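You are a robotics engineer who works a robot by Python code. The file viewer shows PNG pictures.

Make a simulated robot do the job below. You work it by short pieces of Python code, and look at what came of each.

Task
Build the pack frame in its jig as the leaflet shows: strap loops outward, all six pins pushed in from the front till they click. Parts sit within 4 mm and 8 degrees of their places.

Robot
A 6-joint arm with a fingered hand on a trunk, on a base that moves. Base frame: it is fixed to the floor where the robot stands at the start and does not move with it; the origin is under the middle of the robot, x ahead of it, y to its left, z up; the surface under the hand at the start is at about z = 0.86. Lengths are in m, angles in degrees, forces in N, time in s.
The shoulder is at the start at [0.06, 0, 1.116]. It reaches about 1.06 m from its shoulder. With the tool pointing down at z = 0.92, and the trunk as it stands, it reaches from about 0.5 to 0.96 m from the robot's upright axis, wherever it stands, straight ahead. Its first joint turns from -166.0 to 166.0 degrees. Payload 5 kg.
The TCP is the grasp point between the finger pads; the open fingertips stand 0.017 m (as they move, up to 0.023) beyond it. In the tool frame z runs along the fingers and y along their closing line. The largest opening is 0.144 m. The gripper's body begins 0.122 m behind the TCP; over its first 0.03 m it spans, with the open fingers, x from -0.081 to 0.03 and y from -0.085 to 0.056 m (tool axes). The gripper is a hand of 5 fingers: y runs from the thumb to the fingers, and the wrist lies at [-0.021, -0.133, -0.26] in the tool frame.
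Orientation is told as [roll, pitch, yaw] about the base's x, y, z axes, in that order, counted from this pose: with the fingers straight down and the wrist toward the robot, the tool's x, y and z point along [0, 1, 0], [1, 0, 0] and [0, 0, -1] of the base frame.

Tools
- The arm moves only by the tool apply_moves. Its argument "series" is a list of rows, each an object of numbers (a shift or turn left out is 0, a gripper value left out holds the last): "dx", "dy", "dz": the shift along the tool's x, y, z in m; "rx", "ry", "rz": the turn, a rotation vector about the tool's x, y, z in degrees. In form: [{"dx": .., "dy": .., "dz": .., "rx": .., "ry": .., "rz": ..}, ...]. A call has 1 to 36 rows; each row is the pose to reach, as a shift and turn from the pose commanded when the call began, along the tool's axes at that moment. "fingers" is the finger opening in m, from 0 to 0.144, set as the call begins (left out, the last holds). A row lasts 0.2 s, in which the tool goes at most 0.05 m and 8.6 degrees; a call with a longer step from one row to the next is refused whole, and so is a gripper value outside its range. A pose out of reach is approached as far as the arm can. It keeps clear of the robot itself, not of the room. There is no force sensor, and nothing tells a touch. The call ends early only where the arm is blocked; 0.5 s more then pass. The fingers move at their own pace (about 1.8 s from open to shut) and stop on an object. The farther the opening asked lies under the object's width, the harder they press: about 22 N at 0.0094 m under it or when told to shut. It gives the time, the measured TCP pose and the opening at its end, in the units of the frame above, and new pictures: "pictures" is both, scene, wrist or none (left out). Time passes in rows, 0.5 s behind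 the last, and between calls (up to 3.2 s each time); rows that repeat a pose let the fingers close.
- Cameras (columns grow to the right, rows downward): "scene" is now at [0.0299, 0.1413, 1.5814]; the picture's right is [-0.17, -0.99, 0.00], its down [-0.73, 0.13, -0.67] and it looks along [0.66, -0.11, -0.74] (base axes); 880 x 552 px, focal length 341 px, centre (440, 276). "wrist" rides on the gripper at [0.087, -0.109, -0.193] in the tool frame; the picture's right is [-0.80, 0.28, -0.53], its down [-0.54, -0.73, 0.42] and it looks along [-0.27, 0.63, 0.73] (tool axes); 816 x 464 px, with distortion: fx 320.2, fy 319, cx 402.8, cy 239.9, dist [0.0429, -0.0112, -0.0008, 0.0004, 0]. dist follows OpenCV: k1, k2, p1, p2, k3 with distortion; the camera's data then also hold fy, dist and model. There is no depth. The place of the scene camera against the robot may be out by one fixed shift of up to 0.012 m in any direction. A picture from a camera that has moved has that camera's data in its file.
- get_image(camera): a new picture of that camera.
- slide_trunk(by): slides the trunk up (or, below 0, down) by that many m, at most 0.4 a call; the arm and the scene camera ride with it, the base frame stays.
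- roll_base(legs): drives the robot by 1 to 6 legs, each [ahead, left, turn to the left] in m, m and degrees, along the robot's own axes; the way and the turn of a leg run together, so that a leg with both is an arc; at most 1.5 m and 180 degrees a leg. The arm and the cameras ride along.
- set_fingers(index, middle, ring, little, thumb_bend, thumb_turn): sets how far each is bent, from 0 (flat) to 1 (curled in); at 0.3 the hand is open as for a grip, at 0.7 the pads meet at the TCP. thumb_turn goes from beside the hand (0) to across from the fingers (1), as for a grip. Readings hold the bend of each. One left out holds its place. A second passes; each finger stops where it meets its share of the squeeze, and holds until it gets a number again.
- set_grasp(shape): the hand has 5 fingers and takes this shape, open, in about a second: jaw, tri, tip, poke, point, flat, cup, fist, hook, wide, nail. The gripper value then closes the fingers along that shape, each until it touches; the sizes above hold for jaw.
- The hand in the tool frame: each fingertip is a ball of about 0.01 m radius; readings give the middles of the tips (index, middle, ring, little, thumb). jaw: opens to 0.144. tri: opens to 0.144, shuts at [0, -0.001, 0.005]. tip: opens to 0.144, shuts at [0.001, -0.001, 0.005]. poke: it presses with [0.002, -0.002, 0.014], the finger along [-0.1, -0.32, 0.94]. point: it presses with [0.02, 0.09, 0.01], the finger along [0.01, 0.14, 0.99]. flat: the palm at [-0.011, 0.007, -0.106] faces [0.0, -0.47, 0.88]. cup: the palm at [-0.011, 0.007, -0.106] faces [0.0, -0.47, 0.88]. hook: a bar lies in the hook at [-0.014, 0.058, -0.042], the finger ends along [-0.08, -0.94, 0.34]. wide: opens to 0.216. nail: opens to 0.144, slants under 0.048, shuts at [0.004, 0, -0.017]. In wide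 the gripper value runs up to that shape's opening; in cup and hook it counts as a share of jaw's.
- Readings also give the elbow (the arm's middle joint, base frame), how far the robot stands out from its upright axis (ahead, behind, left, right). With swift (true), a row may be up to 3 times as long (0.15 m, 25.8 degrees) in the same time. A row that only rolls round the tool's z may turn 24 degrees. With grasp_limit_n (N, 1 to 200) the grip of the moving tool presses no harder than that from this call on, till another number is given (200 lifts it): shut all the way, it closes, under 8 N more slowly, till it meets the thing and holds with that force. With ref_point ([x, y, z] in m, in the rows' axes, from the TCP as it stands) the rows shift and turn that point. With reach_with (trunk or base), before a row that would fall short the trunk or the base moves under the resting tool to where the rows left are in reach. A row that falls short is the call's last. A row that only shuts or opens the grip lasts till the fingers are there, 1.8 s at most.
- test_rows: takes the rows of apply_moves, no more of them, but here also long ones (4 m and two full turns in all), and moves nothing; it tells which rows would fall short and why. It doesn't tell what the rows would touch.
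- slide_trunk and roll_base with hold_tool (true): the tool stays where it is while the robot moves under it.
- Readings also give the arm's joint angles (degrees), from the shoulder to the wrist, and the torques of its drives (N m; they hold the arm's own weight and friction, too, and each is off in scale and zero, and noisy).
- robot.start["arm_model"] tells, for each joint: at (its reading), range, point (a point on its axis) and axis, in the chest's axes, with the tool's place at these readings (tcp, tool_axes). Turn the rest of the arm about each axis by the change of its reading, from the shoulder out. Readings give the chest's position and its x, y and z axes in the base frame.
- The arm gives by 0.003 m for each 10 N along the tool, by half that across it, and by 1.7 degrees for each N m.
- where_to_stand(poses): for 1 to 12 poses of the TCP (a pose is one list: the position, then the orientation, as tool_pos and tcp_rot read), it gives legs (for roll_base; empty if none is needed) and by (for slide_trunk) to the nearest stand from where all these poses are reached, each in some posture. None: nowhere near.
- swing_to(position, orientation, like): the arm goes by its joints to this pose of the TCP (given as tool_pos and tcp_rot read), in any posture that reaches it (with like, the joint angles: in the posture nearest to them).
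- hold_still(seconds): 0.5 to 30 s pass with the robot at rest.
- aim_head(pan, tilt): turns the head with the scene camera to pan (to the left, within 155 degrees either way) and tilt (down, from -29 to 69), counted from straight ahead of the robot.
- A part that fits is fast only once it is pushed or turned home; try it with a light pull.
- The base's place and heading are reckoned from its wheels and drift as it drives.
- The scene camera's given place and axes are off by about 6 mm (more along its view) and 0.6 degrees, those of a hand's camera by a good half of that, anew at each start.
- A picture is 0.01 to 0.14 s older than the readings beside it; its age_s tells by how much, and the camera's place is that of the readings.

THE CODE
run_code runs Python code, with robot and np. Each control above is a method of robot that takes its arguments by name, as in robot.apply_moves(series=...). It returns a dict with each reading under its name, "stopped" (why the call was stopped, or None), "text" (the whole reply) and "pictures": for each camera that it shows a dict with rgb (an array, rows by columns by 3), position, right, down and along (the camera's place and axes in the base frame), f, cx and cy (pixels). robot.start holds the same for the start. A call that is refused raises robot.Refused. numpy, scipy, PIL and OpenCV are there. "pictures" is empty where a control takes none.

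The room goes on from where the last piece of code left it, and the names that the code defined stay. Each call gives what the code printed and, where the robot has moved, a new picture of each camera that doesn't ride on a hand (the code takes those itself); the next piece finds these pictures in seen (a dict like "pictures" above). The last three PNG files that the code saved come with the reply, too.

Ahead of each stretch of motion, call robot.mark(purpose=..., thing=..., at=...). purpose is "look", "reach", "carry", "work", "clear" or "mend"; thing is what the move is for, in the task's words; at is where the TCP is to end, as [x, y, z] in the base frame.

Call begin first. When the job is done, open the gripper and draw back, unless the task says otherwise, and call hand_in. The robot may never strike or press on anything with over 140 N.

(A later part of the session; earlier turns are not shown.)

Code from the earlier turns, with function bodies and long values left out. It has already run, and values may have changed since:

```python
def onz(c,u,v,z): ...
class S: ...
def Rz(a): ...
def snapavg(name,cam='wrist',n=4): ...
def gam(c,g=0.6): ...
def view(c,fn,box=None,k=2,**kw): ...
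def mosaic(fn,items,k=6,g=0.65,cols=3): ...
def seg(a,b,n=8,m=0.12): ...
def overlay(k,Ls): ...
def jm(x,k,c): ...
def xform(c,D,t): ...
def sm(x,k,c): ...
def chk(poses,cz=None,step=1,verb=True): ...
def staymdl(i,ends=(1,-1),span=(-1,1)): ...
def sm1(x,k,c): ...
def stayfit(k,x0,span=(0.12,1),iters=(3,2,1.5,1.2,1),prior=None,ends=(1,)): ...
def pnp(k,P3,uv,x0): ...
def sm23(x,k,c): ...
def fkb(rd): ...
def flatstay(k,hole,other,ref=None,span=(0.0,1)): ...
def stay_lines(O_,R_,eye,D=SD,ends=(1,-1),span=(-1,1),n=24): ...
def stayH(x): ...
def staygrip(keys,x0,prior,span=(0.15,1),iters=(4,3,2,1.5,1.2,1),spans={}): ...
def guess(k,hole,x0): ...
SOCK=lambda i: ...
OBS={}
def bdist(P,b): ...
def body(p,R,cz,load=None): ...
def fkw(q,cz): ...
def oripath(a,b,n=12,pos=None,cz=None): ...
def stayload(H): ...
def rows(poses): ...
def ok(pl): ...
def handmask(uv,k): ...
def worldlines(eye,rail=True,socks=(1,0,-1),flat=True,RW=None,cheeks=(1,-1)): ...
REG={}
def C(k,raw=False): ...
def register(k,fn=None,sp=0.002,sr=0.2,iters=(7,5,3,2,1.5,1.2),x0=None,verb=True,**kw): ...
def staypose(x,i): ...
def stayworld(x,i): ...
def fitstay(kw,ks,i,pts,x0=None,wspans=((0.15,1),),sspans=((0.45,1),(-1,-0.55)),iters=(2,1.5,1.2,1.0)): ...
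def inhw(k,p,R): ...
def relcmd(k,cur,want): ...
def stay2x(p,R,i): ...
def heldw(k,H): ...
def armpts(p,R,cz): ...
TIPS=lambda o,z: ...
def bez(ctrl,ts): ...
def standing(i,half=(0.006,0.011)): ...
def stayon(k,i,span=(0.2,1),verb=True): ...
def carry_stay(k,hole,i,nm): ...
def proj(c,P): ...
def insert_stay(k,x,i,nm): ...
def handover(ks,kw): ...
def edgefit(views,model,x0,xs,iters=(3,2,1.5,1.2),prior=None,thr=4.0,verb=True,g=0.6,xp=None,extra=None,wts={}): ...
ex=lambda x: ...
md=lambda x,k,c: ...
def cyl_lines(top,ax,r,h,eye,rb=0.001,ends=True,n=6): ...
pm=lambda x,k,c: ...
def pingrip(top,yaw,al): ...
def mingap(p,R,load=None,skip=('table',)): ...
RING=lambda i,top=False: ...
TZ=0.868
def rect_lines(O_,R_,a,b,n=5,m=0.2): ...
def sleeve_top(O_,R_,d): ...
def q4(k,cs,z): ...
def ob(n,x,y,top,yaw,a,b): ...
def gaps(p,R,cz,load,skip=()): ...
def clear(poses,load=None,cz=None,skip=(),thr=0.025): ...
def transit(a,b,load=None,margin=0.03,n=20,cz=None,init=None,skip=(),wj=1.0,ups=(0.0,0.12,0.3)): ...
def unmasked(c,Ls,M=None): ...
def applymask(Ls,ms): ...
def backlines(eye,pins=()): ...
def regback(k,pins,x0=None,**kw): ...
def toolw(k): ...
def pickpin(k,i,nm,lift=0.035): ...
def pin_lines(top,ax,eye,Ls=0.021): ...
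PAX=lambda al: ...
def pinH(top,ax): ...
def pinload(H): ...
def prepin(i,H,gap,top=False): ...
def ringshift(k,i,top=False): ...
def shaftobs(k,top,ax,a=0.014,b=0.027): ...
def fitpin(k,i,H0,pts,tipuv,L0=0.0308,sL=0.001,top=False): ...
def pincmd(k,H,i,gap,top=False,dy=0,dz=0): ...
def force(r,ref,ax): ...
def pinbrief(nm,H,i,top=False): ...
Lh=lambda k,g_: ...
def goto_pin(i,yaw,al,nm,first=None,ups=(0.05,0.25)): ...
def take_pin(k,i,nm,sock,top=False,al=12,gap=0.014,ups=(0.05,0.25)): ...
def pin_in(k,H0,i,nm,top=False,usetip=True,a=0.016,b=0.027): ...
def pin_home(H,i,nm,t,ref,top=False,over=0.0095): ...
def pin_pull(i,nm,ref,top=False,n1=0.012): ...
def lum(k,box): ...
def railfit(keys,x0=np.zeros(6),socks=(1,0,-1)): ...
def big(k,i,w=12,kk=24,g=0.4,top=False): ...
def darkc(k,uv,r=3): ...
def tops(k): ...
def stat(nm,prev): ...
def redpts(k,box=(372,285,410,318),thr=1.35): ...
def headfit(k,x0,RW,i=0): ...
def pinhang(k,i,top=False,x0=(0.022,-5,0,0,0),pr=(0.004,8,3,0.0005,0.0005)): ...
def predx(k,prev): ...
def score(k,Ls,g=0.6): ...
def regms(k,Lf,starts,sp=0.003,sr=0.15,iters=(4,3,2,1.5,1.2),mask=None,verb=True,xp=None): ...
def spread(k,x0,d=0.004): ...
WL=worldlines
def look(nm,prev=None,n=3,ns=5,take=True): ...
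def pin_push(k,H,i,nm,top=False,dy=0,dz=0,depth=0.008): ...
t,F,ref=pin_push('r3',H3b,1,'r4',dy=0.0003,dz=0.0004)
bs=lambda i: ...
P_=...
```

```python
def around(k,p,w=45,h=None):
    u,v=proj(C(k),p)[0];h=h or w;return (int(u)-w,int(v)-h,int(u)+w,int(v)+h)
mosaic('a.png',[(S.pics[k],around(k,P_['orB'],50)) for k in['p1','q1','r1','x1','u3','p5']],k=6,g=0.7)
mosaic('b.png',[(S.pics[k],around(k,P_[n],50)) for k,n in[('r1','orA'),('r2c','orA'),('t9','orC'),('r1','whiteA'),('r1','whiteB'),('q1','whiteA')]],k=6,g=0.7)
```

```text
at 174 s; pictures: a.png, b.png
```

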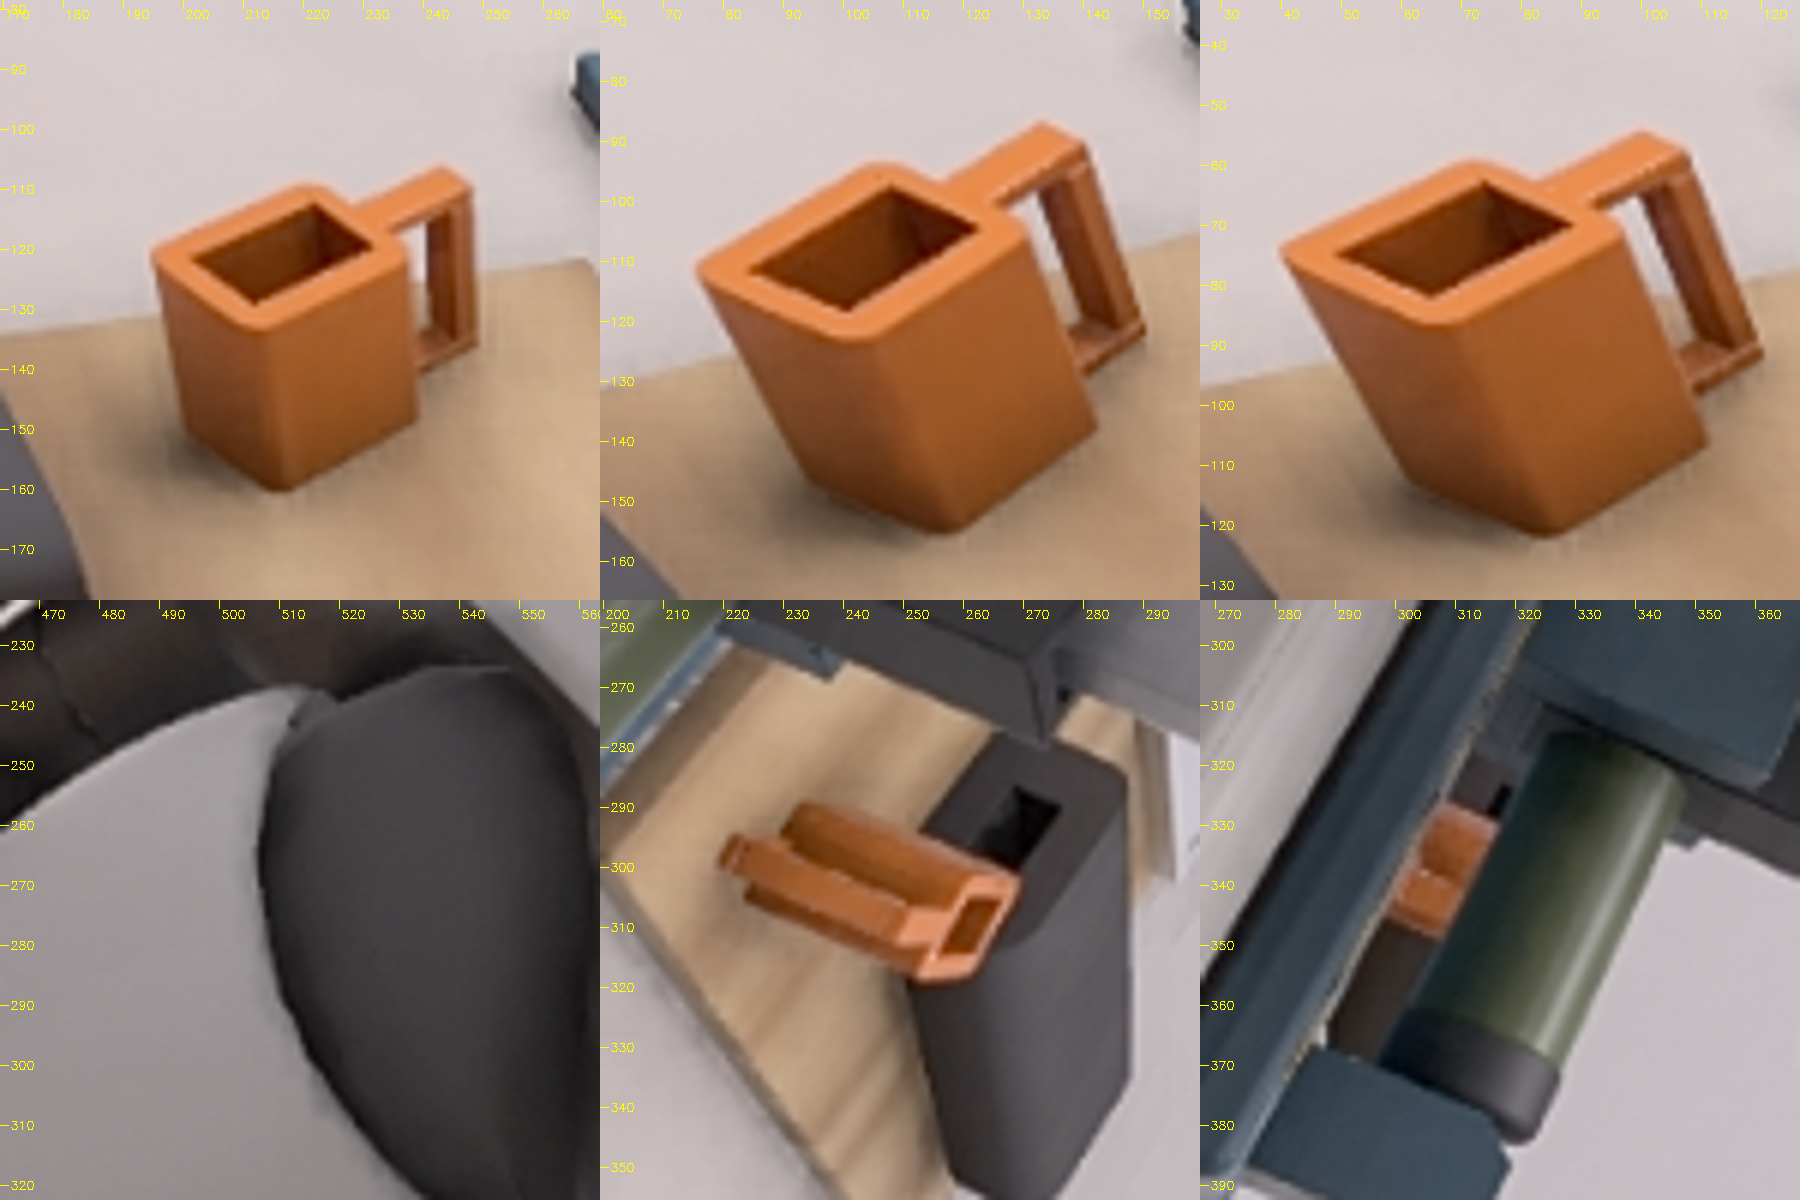

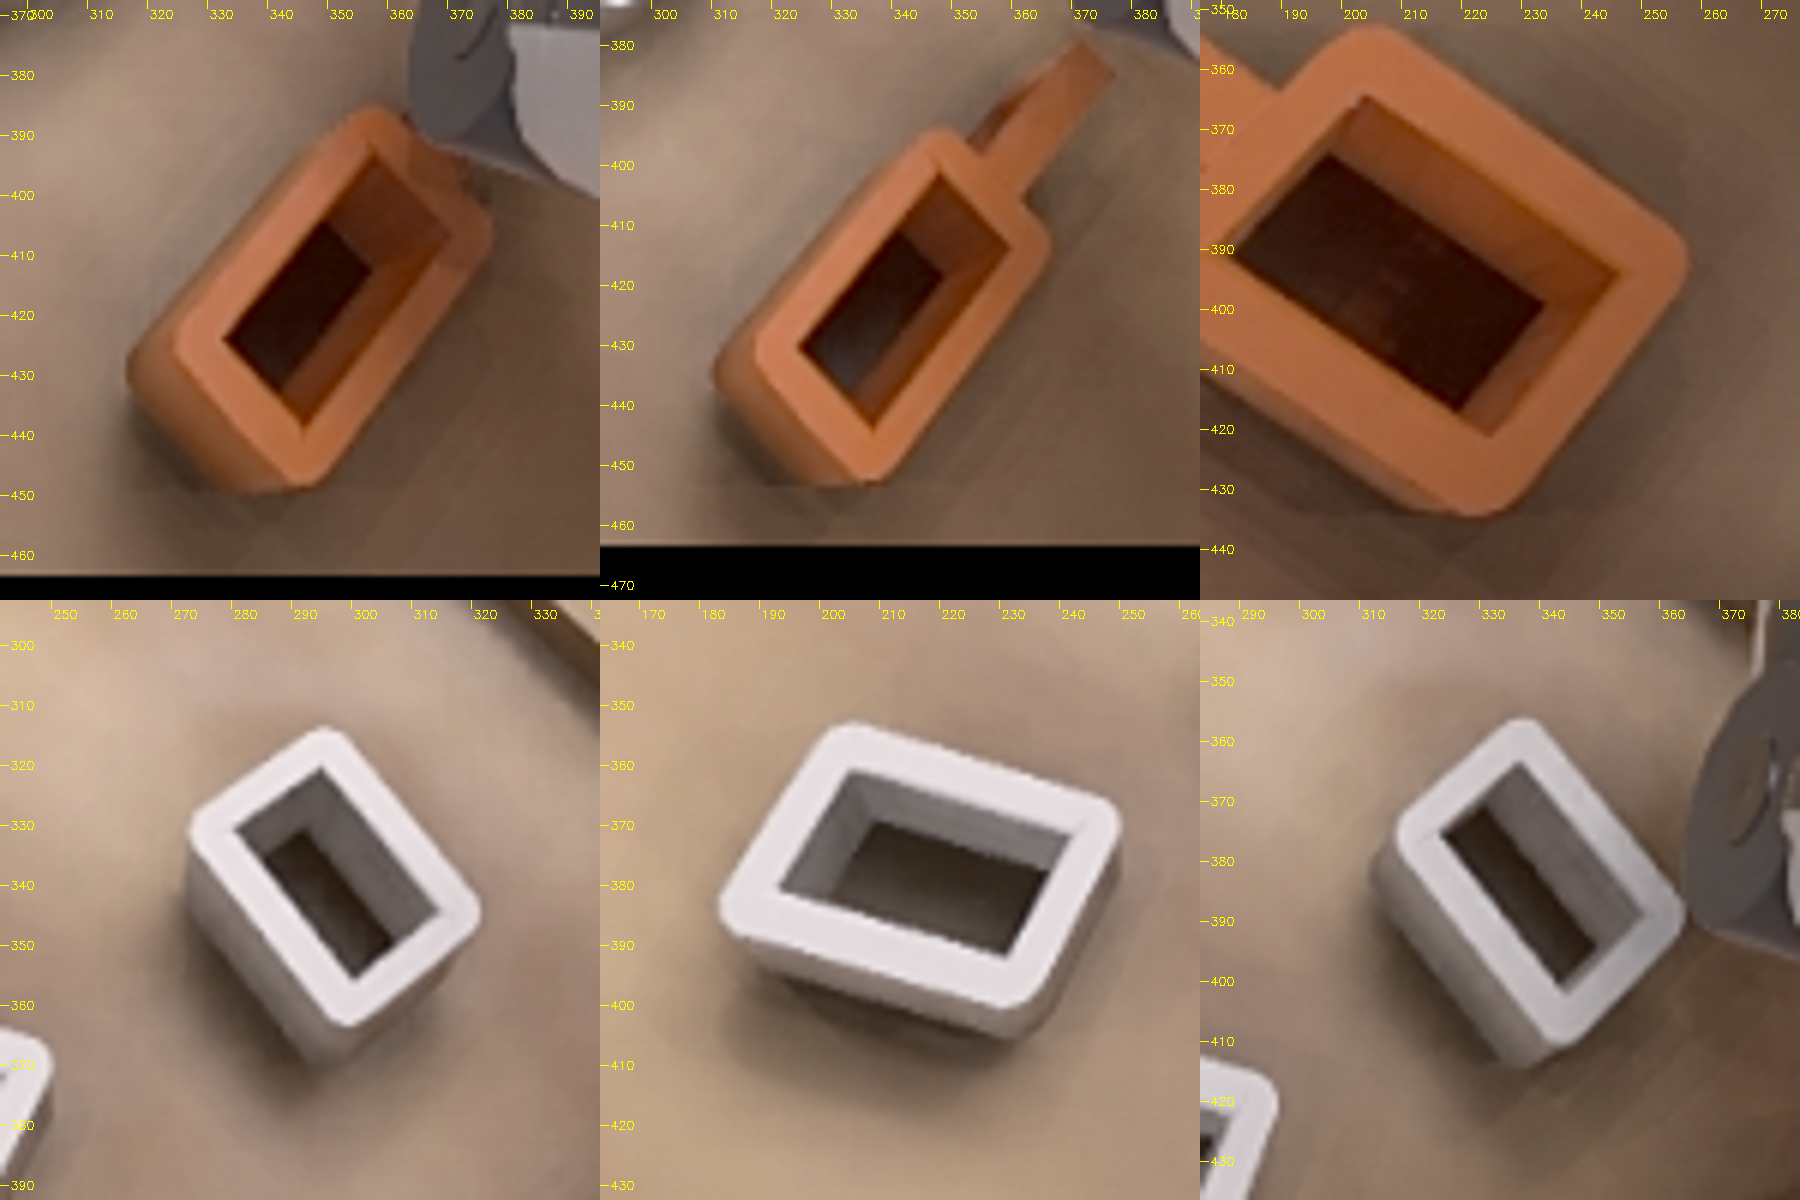

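```python
def hidden(P,eye,h):
    """is the segment from each point P to the eye cut by the box of half sizes h?"""
    d=eye-P;d=np.where(np.abs(d)<1e-9,1e-9,d);t1=(-h-P)/d;t2=(h-P)/d;lo=np.minimum(t1,t2).max(1);hi=np.maximum(t1,t2).min(1);return (hi>lo)&(hi>0)&(lo<1)
def slv_local(d,e,n=7,loop=True,inner=True,e_=None):
    """visible edges in the sleeve's frame; e: the eye in that frame (fixed for the choice of edges)"""
    A,B,a,b,h,r=[d[k] for k in 'ABabhr'];Ls=[];ev=e if e_ is None else e_;d0=d.get('d0',d);m=0.06
    for sz in(1,-1):
        face=sz*e[2]>d0['h']
        for sy in(1,-1):
            if face or sy*e[1]>d0['B']: Ls.append(seg([-A+r,sy*B,sz*h],[A-r,sy*B,sz*h],n,m))
        for sx in(1,-1):
            if face or sx*e[0]>d0['A']:
                if 'lx' in d and sx==1 and face: Ls+=[seg([A,s*(d['lw']+0.0012),sz*h],[A,s*(B-r),sz*h],2,0.1) for s in(1,-1)]
                else: Ls.append(seg([sx*A,-B+r,sz*h],[sx*A,B-r,sz*h],max(3,n-3),m))
        if face and inner: Ls+=rect_lines([0,0,sz*h],np.eye(3),a,b,n=n-1,m=0.12)
    # two outline edges along the tube
    cs=[(sx,sy) for sx in(1,-1) for sy in(1,-1)]
    for s in(1,-1):
        def tang(sx,sy,A,B,r,e):
            c=np.array([sx*(A-r),sy*(B-r)]);v=e[:2]-c;L=np.linalg.norm(v);t=np.arccos(min(1,r/L));u=v/L;w=np.array([-u[1],u[0]]);return c+r*(np.cos(t)*u+s*np.sin(t)*w)
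        ang=lambda q:s*np.arctan2(e[0]*q[1]-e[1]*q[0],e[:2]@(e[:2]-q))
        if abs(e[0])>d0['A'] or abs(e[1])>d0['B']:
            c=max(cs,key=lambda c:ang(tang(*c,d0['A'],d0['B'],d0['r'],e)));q=tang(*c,A,B,r,ev);Ls.append(seg([*q,-h],[*q,h],max(6,int(d0['h']/0.002)),0.08))
    if loop and 'lx' in d:
        def lp(d):
            lx,lw,h,A=d['lx'],d['lw'],d['h']-d.get('lz',0),d['A'];L=[]
            for sz in(1,-1):
                face=sz*e[2]>d0['h']
                for sy in(1,-1):
                    if face or sy*e[1]>0.01: L.append(seg([A,sy*lw,sz*h],[lx,sy*lw,sz*h],5,0.15))
                if face or e[0]>d0['lx']: L.append(seg([lx,-lw,sz*h],[lx,lw,sz*h],3,0.25))
            for sy in(1,-1):
                if sy*e[1]>0.01 or e[0]>d0['lx']: L.append(seg([lx,sy*lw,-h],[lx,sy*lw,h],6,0.15))
            return L
        for l,l0 in zip(lp(d),lp(d0)):
            v=~hidden(l0,e,np.array([d0['A'],d0['B'],d0['h']])+[-0.0002,0.0005,0.0])
            if v.sum()>=2: Ls.append(l[v])
    return Ls
def slv_lines(p,R,d,eye,p0=None,R0_=None,**kw):
    e=(R if R0_ is None else R0_).T@(eye-(p if p0 is None else p0));return [p+l@R.T for l in slv_local(d,e,e_=R.T@(eye-p),**kw)]
OD=dict(A=0.0145,B=0.0092,a=0.0107,b=0.0056,h=0.0165,r=0.003,lx=0.031,lw=0.0028)
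WD=dict(A=0.0145,B=0.0092,a=0.0107,b=0.0056,h=0.011,r=0.003)
def cornerpose(k,uvs,z):
    """uvs: the slot's four corners in turn, the first two along the long side toward the loop"""
    Q=np.array([onz(C(k),u,v,z) for u,v in uvs]);c=Q.mean(0);d=(Q[1]-Q[0])+(Q[2]-Q[3]);print(k,np.round(c,4),np.round(np.linalg.norm(np.roll(Q,-1,0)-Q,axis=1)*1e3,1),np.degrees(np.arctan2(d[1],d[0])).round(1));return c,np.degrees(np.arctan2(d[1],d[0]))
for k in('p1','q1'): print(k,REG[k][1]+REG[k][0]@C(k,True)['position']-C(k,True)['position'])
cB,yB=cornerpose('r1',[(48.5,74.8),(73.5,62.5),(89,69.8),(64.5,82)],0.901)
cornerpose('q1',[(83.8,111.3),(107.8,97.5),(122.8,104.5),(101,118.3)],0.901)
cornerpose('p1',[(201.3,121.5),(221.8,112.3),(231.8,119.8),(212,129)],0.901)
cA,yA=cornerpose('r1',[(332.5,423.8),(357.5,391.8),(370.5,406.5),(346,439)],0.901)
cW,yW=cornerpose('r1',[(280.3,330.7),(300.3,356),(315,344.7),(294.8,320.3)],0.890)
cornerpose('q1',[(323,375.3),(343.8,401.8),(357.8,389),(336.8,363.2)],0.890)
cV,yV=cornerpose('r1',[(192.8,380.5),(231,392),(242,371.5),(204.8,360.7)],0.890)
```

```text
p1 [-0.0032  0.0006  0.0008]
q1 [-0.0015  0.0015  0.001 ]
r1 [0.7504 0.1138 0.901 ] [21.  11.  20.9 10.6] -161.9
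q1 [0.7501 0.1139 0.901 ] [20.7 10.7 20.  11. ] -162.5
p1 [0.7503 0.1136 0.901 ] [20.6 10.8 20.2 10.6] -162.0
r1 [0.8107 0.4251 0.901 ] [21.3 11.4 21.  11. ] 174.5
r1 [0.7939 0.3698 0.89  ] [21.  11.1 21.3 10.9] 78.8
q1 [0.7939 0.3697 0.89  ] [20.7 11.2 21.2 11.1] 78.5
r1 [0.8362 0.3508 0.89  ] [21.  11.3 21.1 10.9] 109.5
at 174 s; pictures: none, as the robot has not moved
```

```python
def dd(D,keys,v): d=dict(D);d.update(dict(zip(keys,v)));d['d0']=D;return d
ky=['A','B','a','b','h','r','lx','lw']
def md(x,k,c):
    d=dd(OD,ky,x[3:11]);out=[]
    if k in('p1','q1','r1','st0'): out+=slv_lines(np.array([x[0],x[1],x[14]+d['h']]),Rz(x[2]),d,c['position'],np.r_[cB[:2],0.8845],Rz(yB))
    if k in('r1','st0'): out+=[l for l in slv_lines(np.array([x[11],x[12],x[14]+d['h']]),Rz(x[13]),d,c['position'],np.r_[cA[:2],0.8845],Rz(yA),loop=k!='r1')]
    return out
x0=np.r_[cB[:2],yB,[OD[k] for k in ky],cA[:2],yA,TZ]
xo=edgefit(['p1','q1','r1','st0'],md,x0,[.001,.001,1]+[.001]*8+[.001,.001,1,.001],iters=(3,2,1.5,1.2),prior=[.003,.003,5]+[.002]*8+[.003,.003,5,.001],g=0.9)
print(dict(zip(ky,np.round(xo[3:11],4))))
ky2=ky[:6]
def md2(x,k,c):
    d=dd(WD,ky2,x[3:9]);out=slv_lines(np.array([x[0],x[1],x[12]+d['h']]),Rz(x[2]),d,c['position'],np.r_[cW[:2],0.879],Rz(yW))
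    if k!='p1': out+=slv_lines(np.array([x[9],x[10],x[12]+d['h']]),Rz(x[11]),d,c['position'],np.r_[cV[:2],0.879],Rz(yV))
    return out
xw_=edgefit(['p1','q1','r1'],md2,np.r_[cW[:2],yW,[WD[k] for k in ky2],cV[:2],yV,TZ],[.001,.001,1]+[.001]*6+[.001,.001,1,.001],iters=(3,2,1.5,1.2),prior=[.003,.003,5]+[.002]*6+[.003,.003,5,.0005],g=0.9)
print(dict(zip(ky2,np.round(xw_[3:9],4))))
mosaic('a.png',[(S.pics[k],around(k,P_[n],50),overlay(k,m(x,k,C(k)))) for k,n,m,x in[('p1','orB',md,xo),('r1','orB',md,xo),('r1','orA',md,xo),('r1','whiteA',md2,xw_),('r1','whiteB',md2,xw_),('q1','whiteA',md2,xw_)]],k=6,g=0.7)
```

```text
n 544 / 570 inl 0.88 med 0.2  x [   0.7502    0.1137 -162.6636    0.0143    0.0095    0.0105    0.0055    0.0158    0.0031    0.0312    0.0027    0.8107    0.4253  173.8184    0.8691]  sd [0.0002 0.0004 0.3762 0.0001 0.0001 0.0001 0.0001 0.0001 0.0004 0.0003 0.0002 0.0001 0.0001 0.7497 0.0004]
{'A': np.float64(0.0143), 'B': np.float64(0.0095), 'a': np.float64(0.0105), 'b': np.float64(0.0055), 'h': np.float64(0.0158), 'r': np.float64(0.0031), 'lx': np.float64(0.0312), 'lw': np.float64(0.0027)}
n 324 / 333 inl 0.95 med 0.13  x [  0.7939   0.3698  78.5059   0.0145   0.0095   0.0106   0.0056   0.011    0.0034   0.8362   0.3509 109.1627   0.8679]  sd [0.0001 0.0001 0.5611 0.0001 0.0001 0.0001 0.0001 0.0003 0.0004 0.0001 0.0001 0.4883 0.0005]
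{'A': np.float64(0.0145), 'B': np.float64(0.0095), 'a': np.float64(0.0106), 'b': np.float64(0.0056), 'h': np.float64(0.011), 'r': np.float64(0.0034)}
at 174 s; pictures: a.png
```

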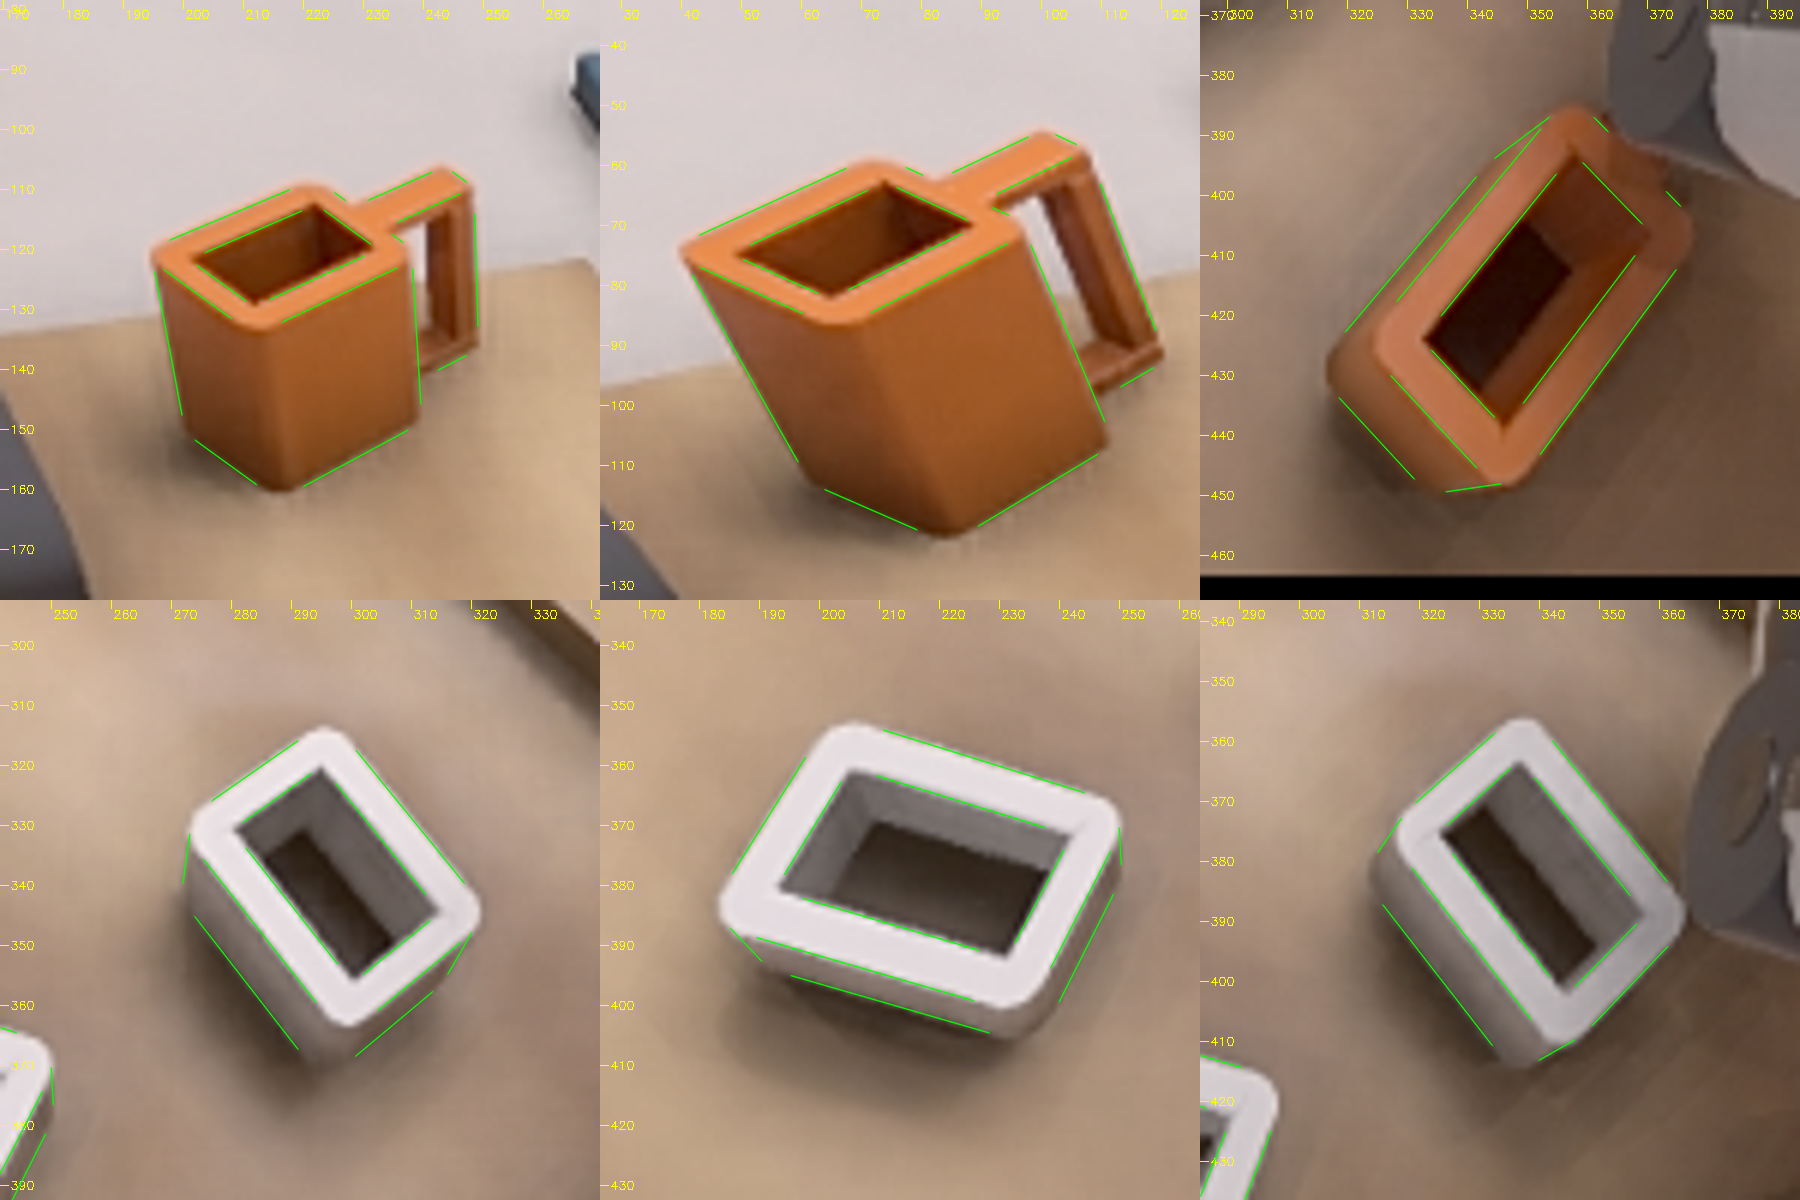

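```python
TZ=0.869
OD=dict(A=0.0144,B=0.0095,a=0.0106,b=0.0056,h=0.0159,r=0.0032,lx=0.0312,lw=0.0027);WD=dict(A=0.0145,B=0.0095,a=0.0106,b=0.0056,h=0.0105,r=0.0033)
PT={'orB':(np.r_[xo[:2],TZ+OD['h']],Rz(xo[2]),OD),'orA':(np.r_[xo[11:13],TZ+OD['h']],Rz(xo[13]),OD),'whiteA':(np.r_[xw_[:2],TZ+WD['h']],Rz(xw_[2]),WD),'whiteB':(np.r_[xw_[9:11],TZ+WD['h']],Rz(xw_[11]),WD)}
LIE=lambda yaw:Rz(yaw)@np.array([[0,0,1],[1,0,0],[0,1,0.]])   # tube axis along yaw, thin axis up
PD=dict(A=0.0225,B=0.0145,a=0.0106,b=0.0056,h=0.031,r=0.008)
ini={'blue':(np.array([0.8916,0.422,TZ+0.031]),Rz(86),dict(PD)),'brown':(np.array([0.838,0.513,TZ+0.0145]),LIE(-4),dict(PD,h=0.052)),'black':(np.array([0.88,0.134,TZ+0.0145]),LIE(-4),dict(PD,h=0.084)),
     'orC':(np.array([0.949,0.39,TZ+0.016]),Rz(0),OD),'orD':(np.array([0.955,0.445,TZ+0.016]),Rz(-150),OD)}
k='st0';view(gam(S.pics[k],0.8),'a.png',(450,215,640,310),9.5,**overlay(k,sum([slv_lines(p,R,d,C(k)['position']) for p,R,d in list(ini.values())+list(PT.values())],[])))
mosaic('b.png',[(S.pics[k],around(k,ini['black'][0],90),overlay(k,slv_lines(*ini['black'],C(k)['position']))) for k in['u1','u2','u3','v1','t1','x1']],k=3.3,g=0.7)
```

```text
at 174 s; pictures: a.png, b.png
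```

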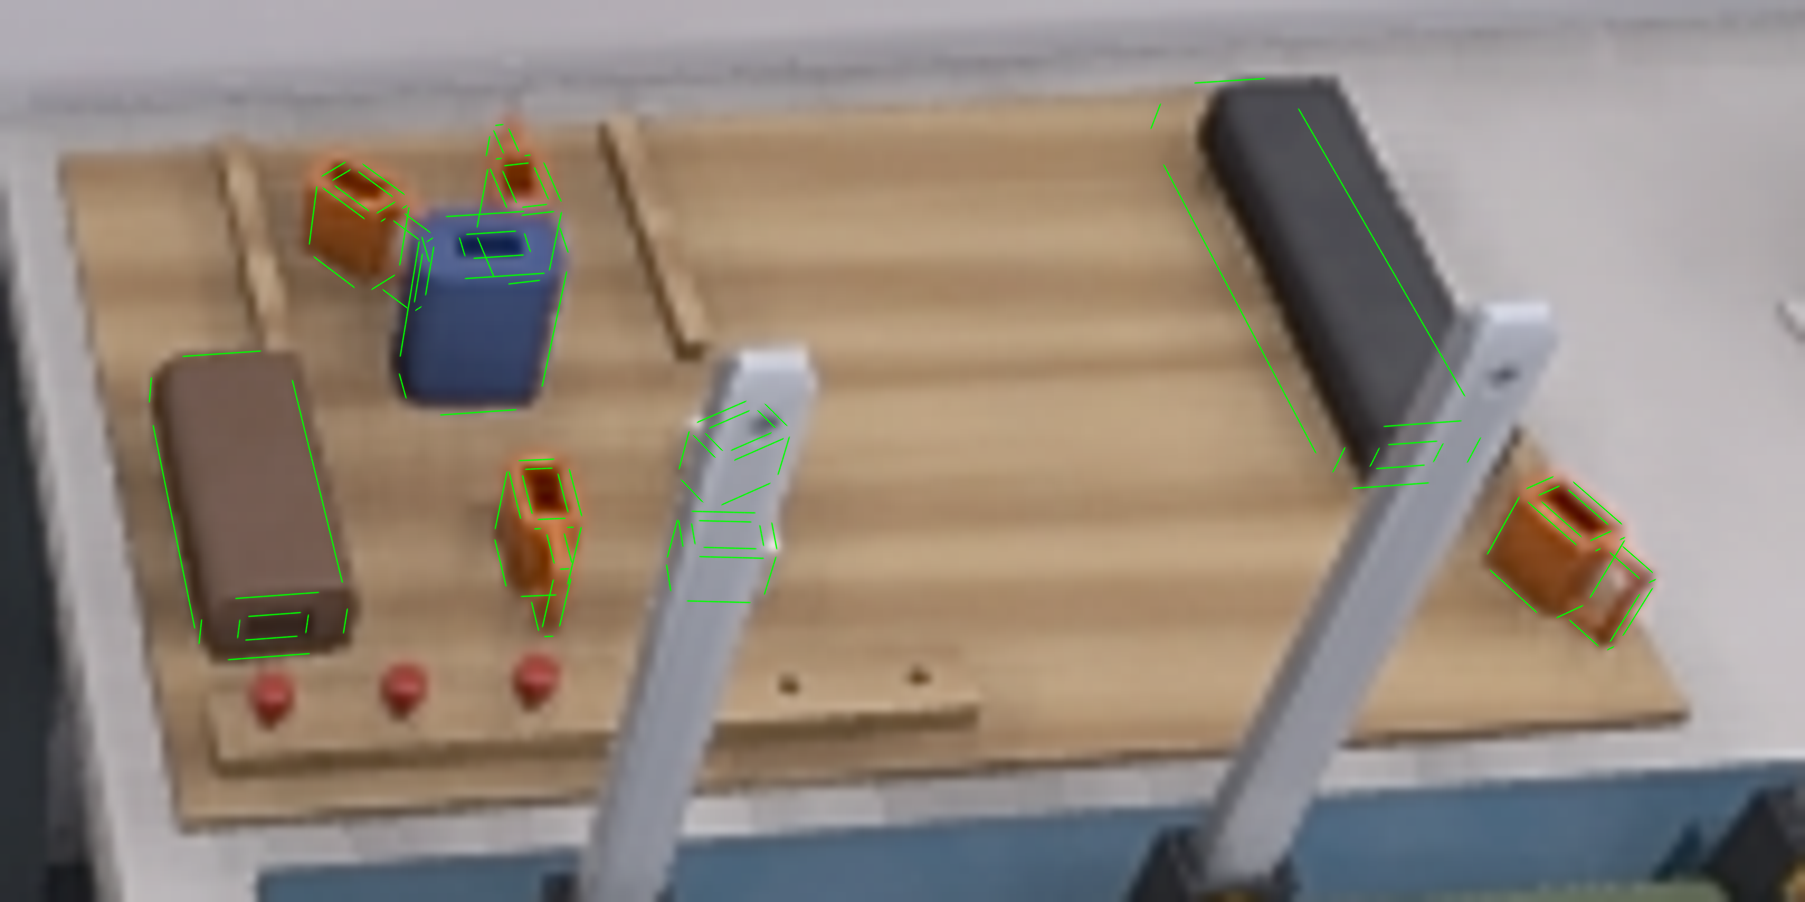

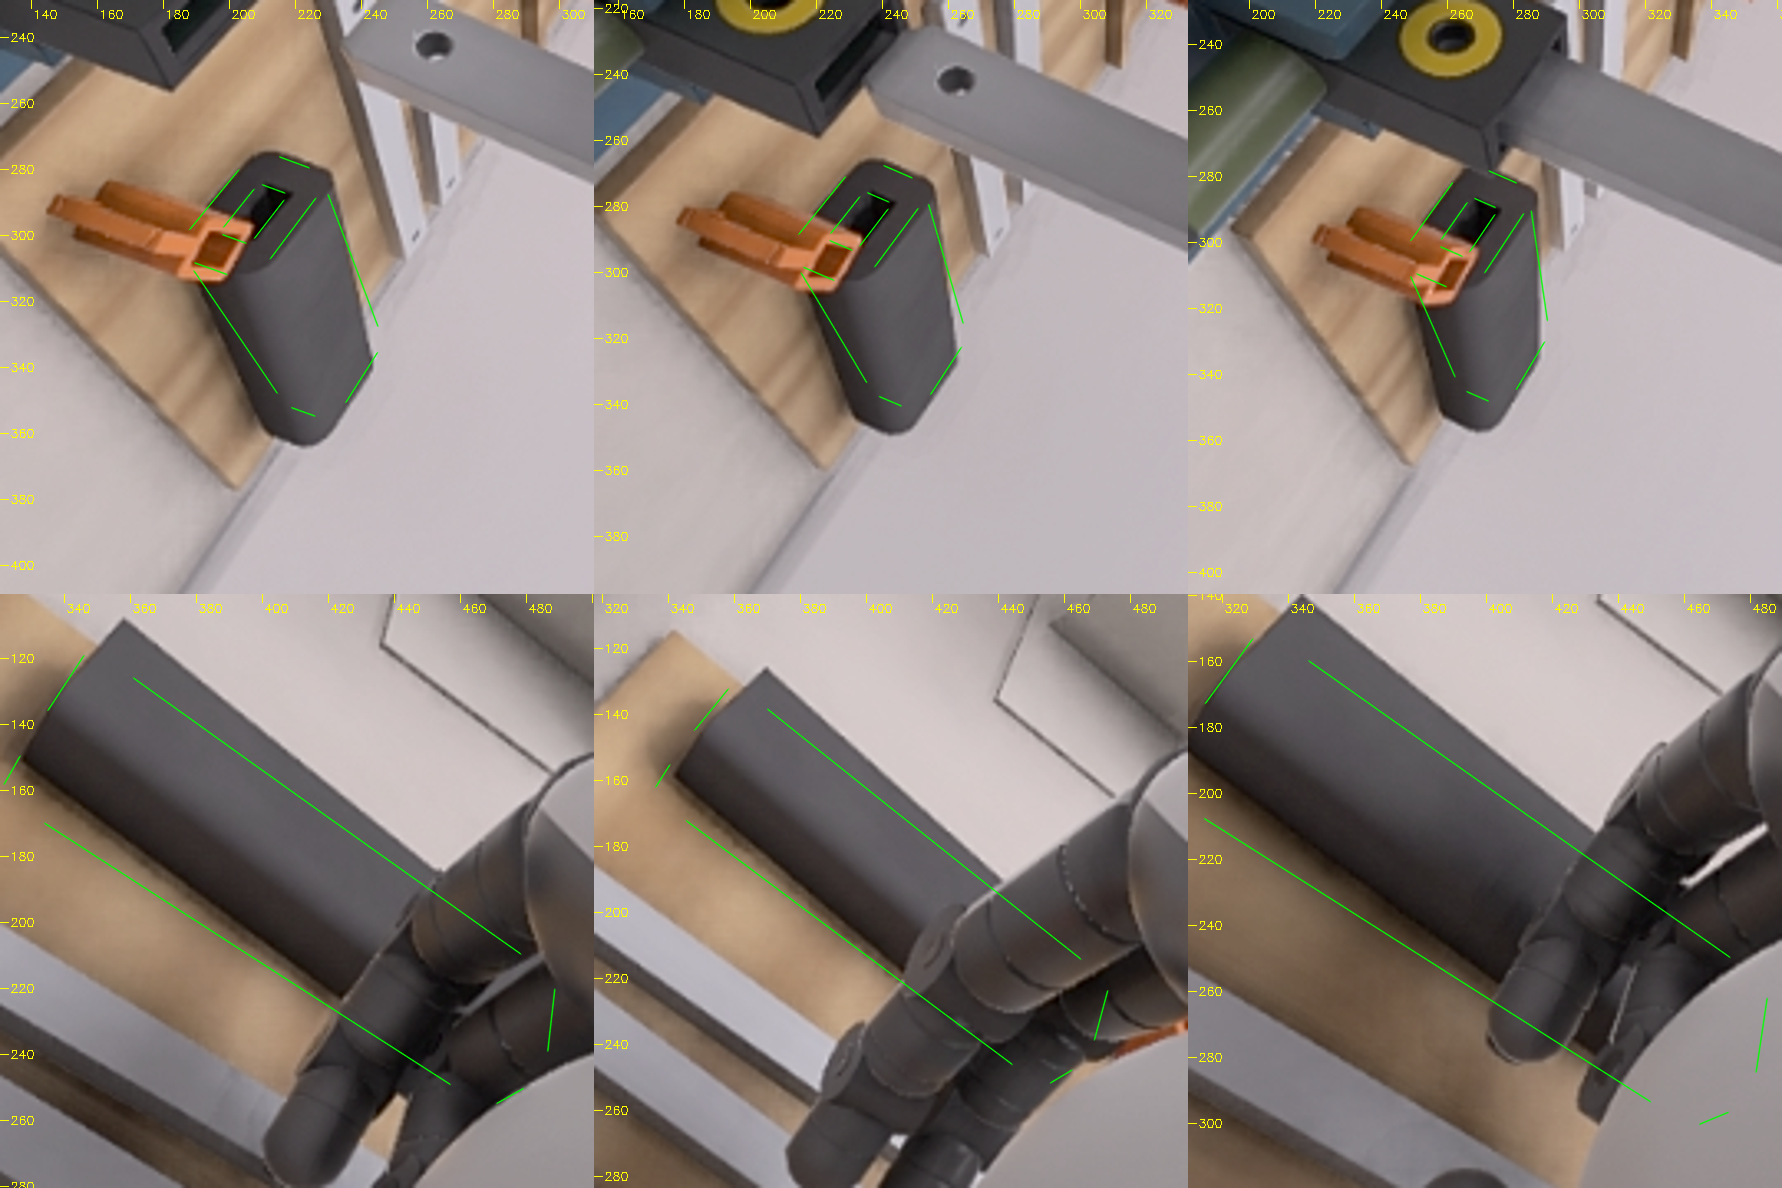

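```python
def fitflat(nm,keys,p,yaw,d,lying,ky=(),iters=(3,2,1.5,1.2),pr=0.003,sel=None):
    RR=LIE if lying else Rz;zc=lambda d:TZ+(d['B'] if lying else d['h'])
    def md(x,k,c):
        e=dd(d,ky,x[3:]);L=slv_lines(np.array([x[0],x[1],zc(e)]),RR(x[2]),e,c['position'],np.r_[p[:2],zc(d)],RR(yaw));return L if sel is None else sel(L,k)
    x=edgefit(keys,md,np.r_[p[:2],yaw,[d[k] for k in ky]],[.001,.001,1]+[.001]*len(ky),iters=iters,prior=[.005,.005,8]+[pr]*len(ky),g=0.8)
    e=dd(d,ky,x[3:]);e.pop('d0');PT[nm]=(np.array([x[0],x[1],zc(e)]),RR(x[2]),e);return x
x=fitflat('black',['st0','u1','u2','u3'],np.array([0.878,0.124]),-7,dict(PD,h=0.083,A=0.023,B=0.0155),True,ky=('A','B','h','r'),iters=(6,4,3,2,1.5,1.2))
x=fitflat('black',['st0','u1','u2','u3'],x,x[2],PT['black'][2],True,ky=('A','B','h','r'))
x=fitflat('brown',['st0'],np.array([0.838,0.512]),-4,dict(PT['black'][2],h=0.051),True,ky=('A','B','h'),pr=0.0015)
x=fitflat('blue',['st0'],np.array([0.8916,0.422]),86,dict(PT['black'][2],h=0.030),False,ky=('A','B','h'),pr=0.0015)
x=fitflat('orD',['st0'],np.array([0.955,0.445]),-140,OD,False,iters=(2,1.5,1.2))
x=fitflat('orC',['st0'],np.array([0.949,0.39]),-8,OD,False,iters=(1.5,1.2),sel=lambda L,k:L[:9])
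k='st0';view(gam(S.pics[k],0.8),'a.png',(450,215,640,310),9.5,**overlay(k,sum([slv_lines(p,R,d,C(k)['position']) for p,R,d in list(PT.values())],[])))
mosaic('b.png',[(S.pics[k],around(k,PT[n][0],90),overlay(k,slv_lines(*PT[n],C(k)['position']))) for k,n in[('u1','black'),('u3','black'),('v1','black'),('t9','orC'),('x4','brown'),('j2','blue')]],k=3.3,g=0.7)
for n,(p,R,d) in PT.items(): print(n,p,{k:round(float(v),4) for k,v in d.items()})
```

```text
n 406 / 556 inl 0.87 med 0.18  x [ 0.8787  0.1285 -8.7795  0.0237  0.0158  0.0841  0.0081]  sd [0.0009 0.0002 0.1461 0.0004 0.0002 0.0006 0.0007]
n 413 / 564 inl 0.87 med 0.19  x [ 0.8789  0.1285 -8.737   0.0238  0.0158  0.0842  0.0082]  sd [0.0009 0.0002 0.1442 0.0004 0.0002 0.0006 0.0007]
n 102 / 107 inl 0.95 med 0.13  x [ 0.8368  0.5112 -3.9002  0.024   0.0156  0.0514]  sd [0.0014 0.0005 0.6352 0.0004 0.0009 0.0009]
n 86 / 87 inl 0.99 med 0.14  x [ 0.8945  0.4229 83.4394  0.0234  0.0158  0.0298]  sd [0.0015 0.0007 4.3825 0.0006 0.0009 0.0008]
n 86 / 104 inl 0.74 med 0.31  x [   0.9593    0.4466 -141.9391]  sd [0.0009 0.0008 3.4474]
n 35 / 46 inl 0.83 med 0.18  x [ 0.9513  0.3915 -9.3422]  sd [0.0013 0.001  5.7355]
orB [0.7502 0.1137 0.8849] {'A': 0.0144, 'B': 0.0095, 'a': 0.0106, 'b': 0.0056, 'h': 0.0159, 'r': 0.0032, 'lx': 0.0312, 'lw': 0.0027}
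orA [0.8107 0.4253 0.8849] {'A': 0.0144, 'B': 0.0095, 'a': 0.0106, 'b': 0.0056, 'h': 0.0159, 'r': 0.0032, 'lx': 0.0312, 'lw': 0.0027}
whiteA [0.7939 0.3698 0.8795] {'A': 0.0145, 'B': 0.0095, 'a': 0.0106, 'b': 0.0056, 'h': 0.0105, 'r': 0.0033}
whiteB [0.8362 0.3509 0.8795] {'A': 0.0145, 'B': 0.0095, 'a': 0.0106, 'b': 0.0056, 'h': 0.0105, 'r': 0.0033}
black [0.8789 0.1285 0.8848] {'A': 0.0238, 'B': 0.0158, 'a': 0.0106, 'b': 0.0056, 'h': 0.0842, 'r': 0.0082}
brown [0.8368 0.5112 0.8846] {'A': 0.024, 'B': 0.0156, 'a': 0.0106, 'b': 0.0056, 'h': 0.0514, 'r': 0.0082}
blue [0.8945 0.4229 0.8988] {'A': 0.0234, 'B': 0.0158, 'a': 0.0106, 'b': 0.0056, 'h': 0.0298, 'r': 0.0082}
orD [0.9593 0.4466 0.8849] {'A': 0.0144, 'B': 0.0095, 'a': 0.0106, 'b': 0.0056, 'h': 0.0159, 'r': 0.0032, 'lx': 0.0312, 'lw': 0.0027}
orC [0.9513 0.3915 0.8849] {'A': 0.0144, 'B': 0.0095, 'a': 0.0106, 'b': 0.0056, 'h': 0.0159, 'r': 0.0032, 'lx': 0.0312, 'lw': 0.0027}
at 174 s; pictures: a.png, b.png
```

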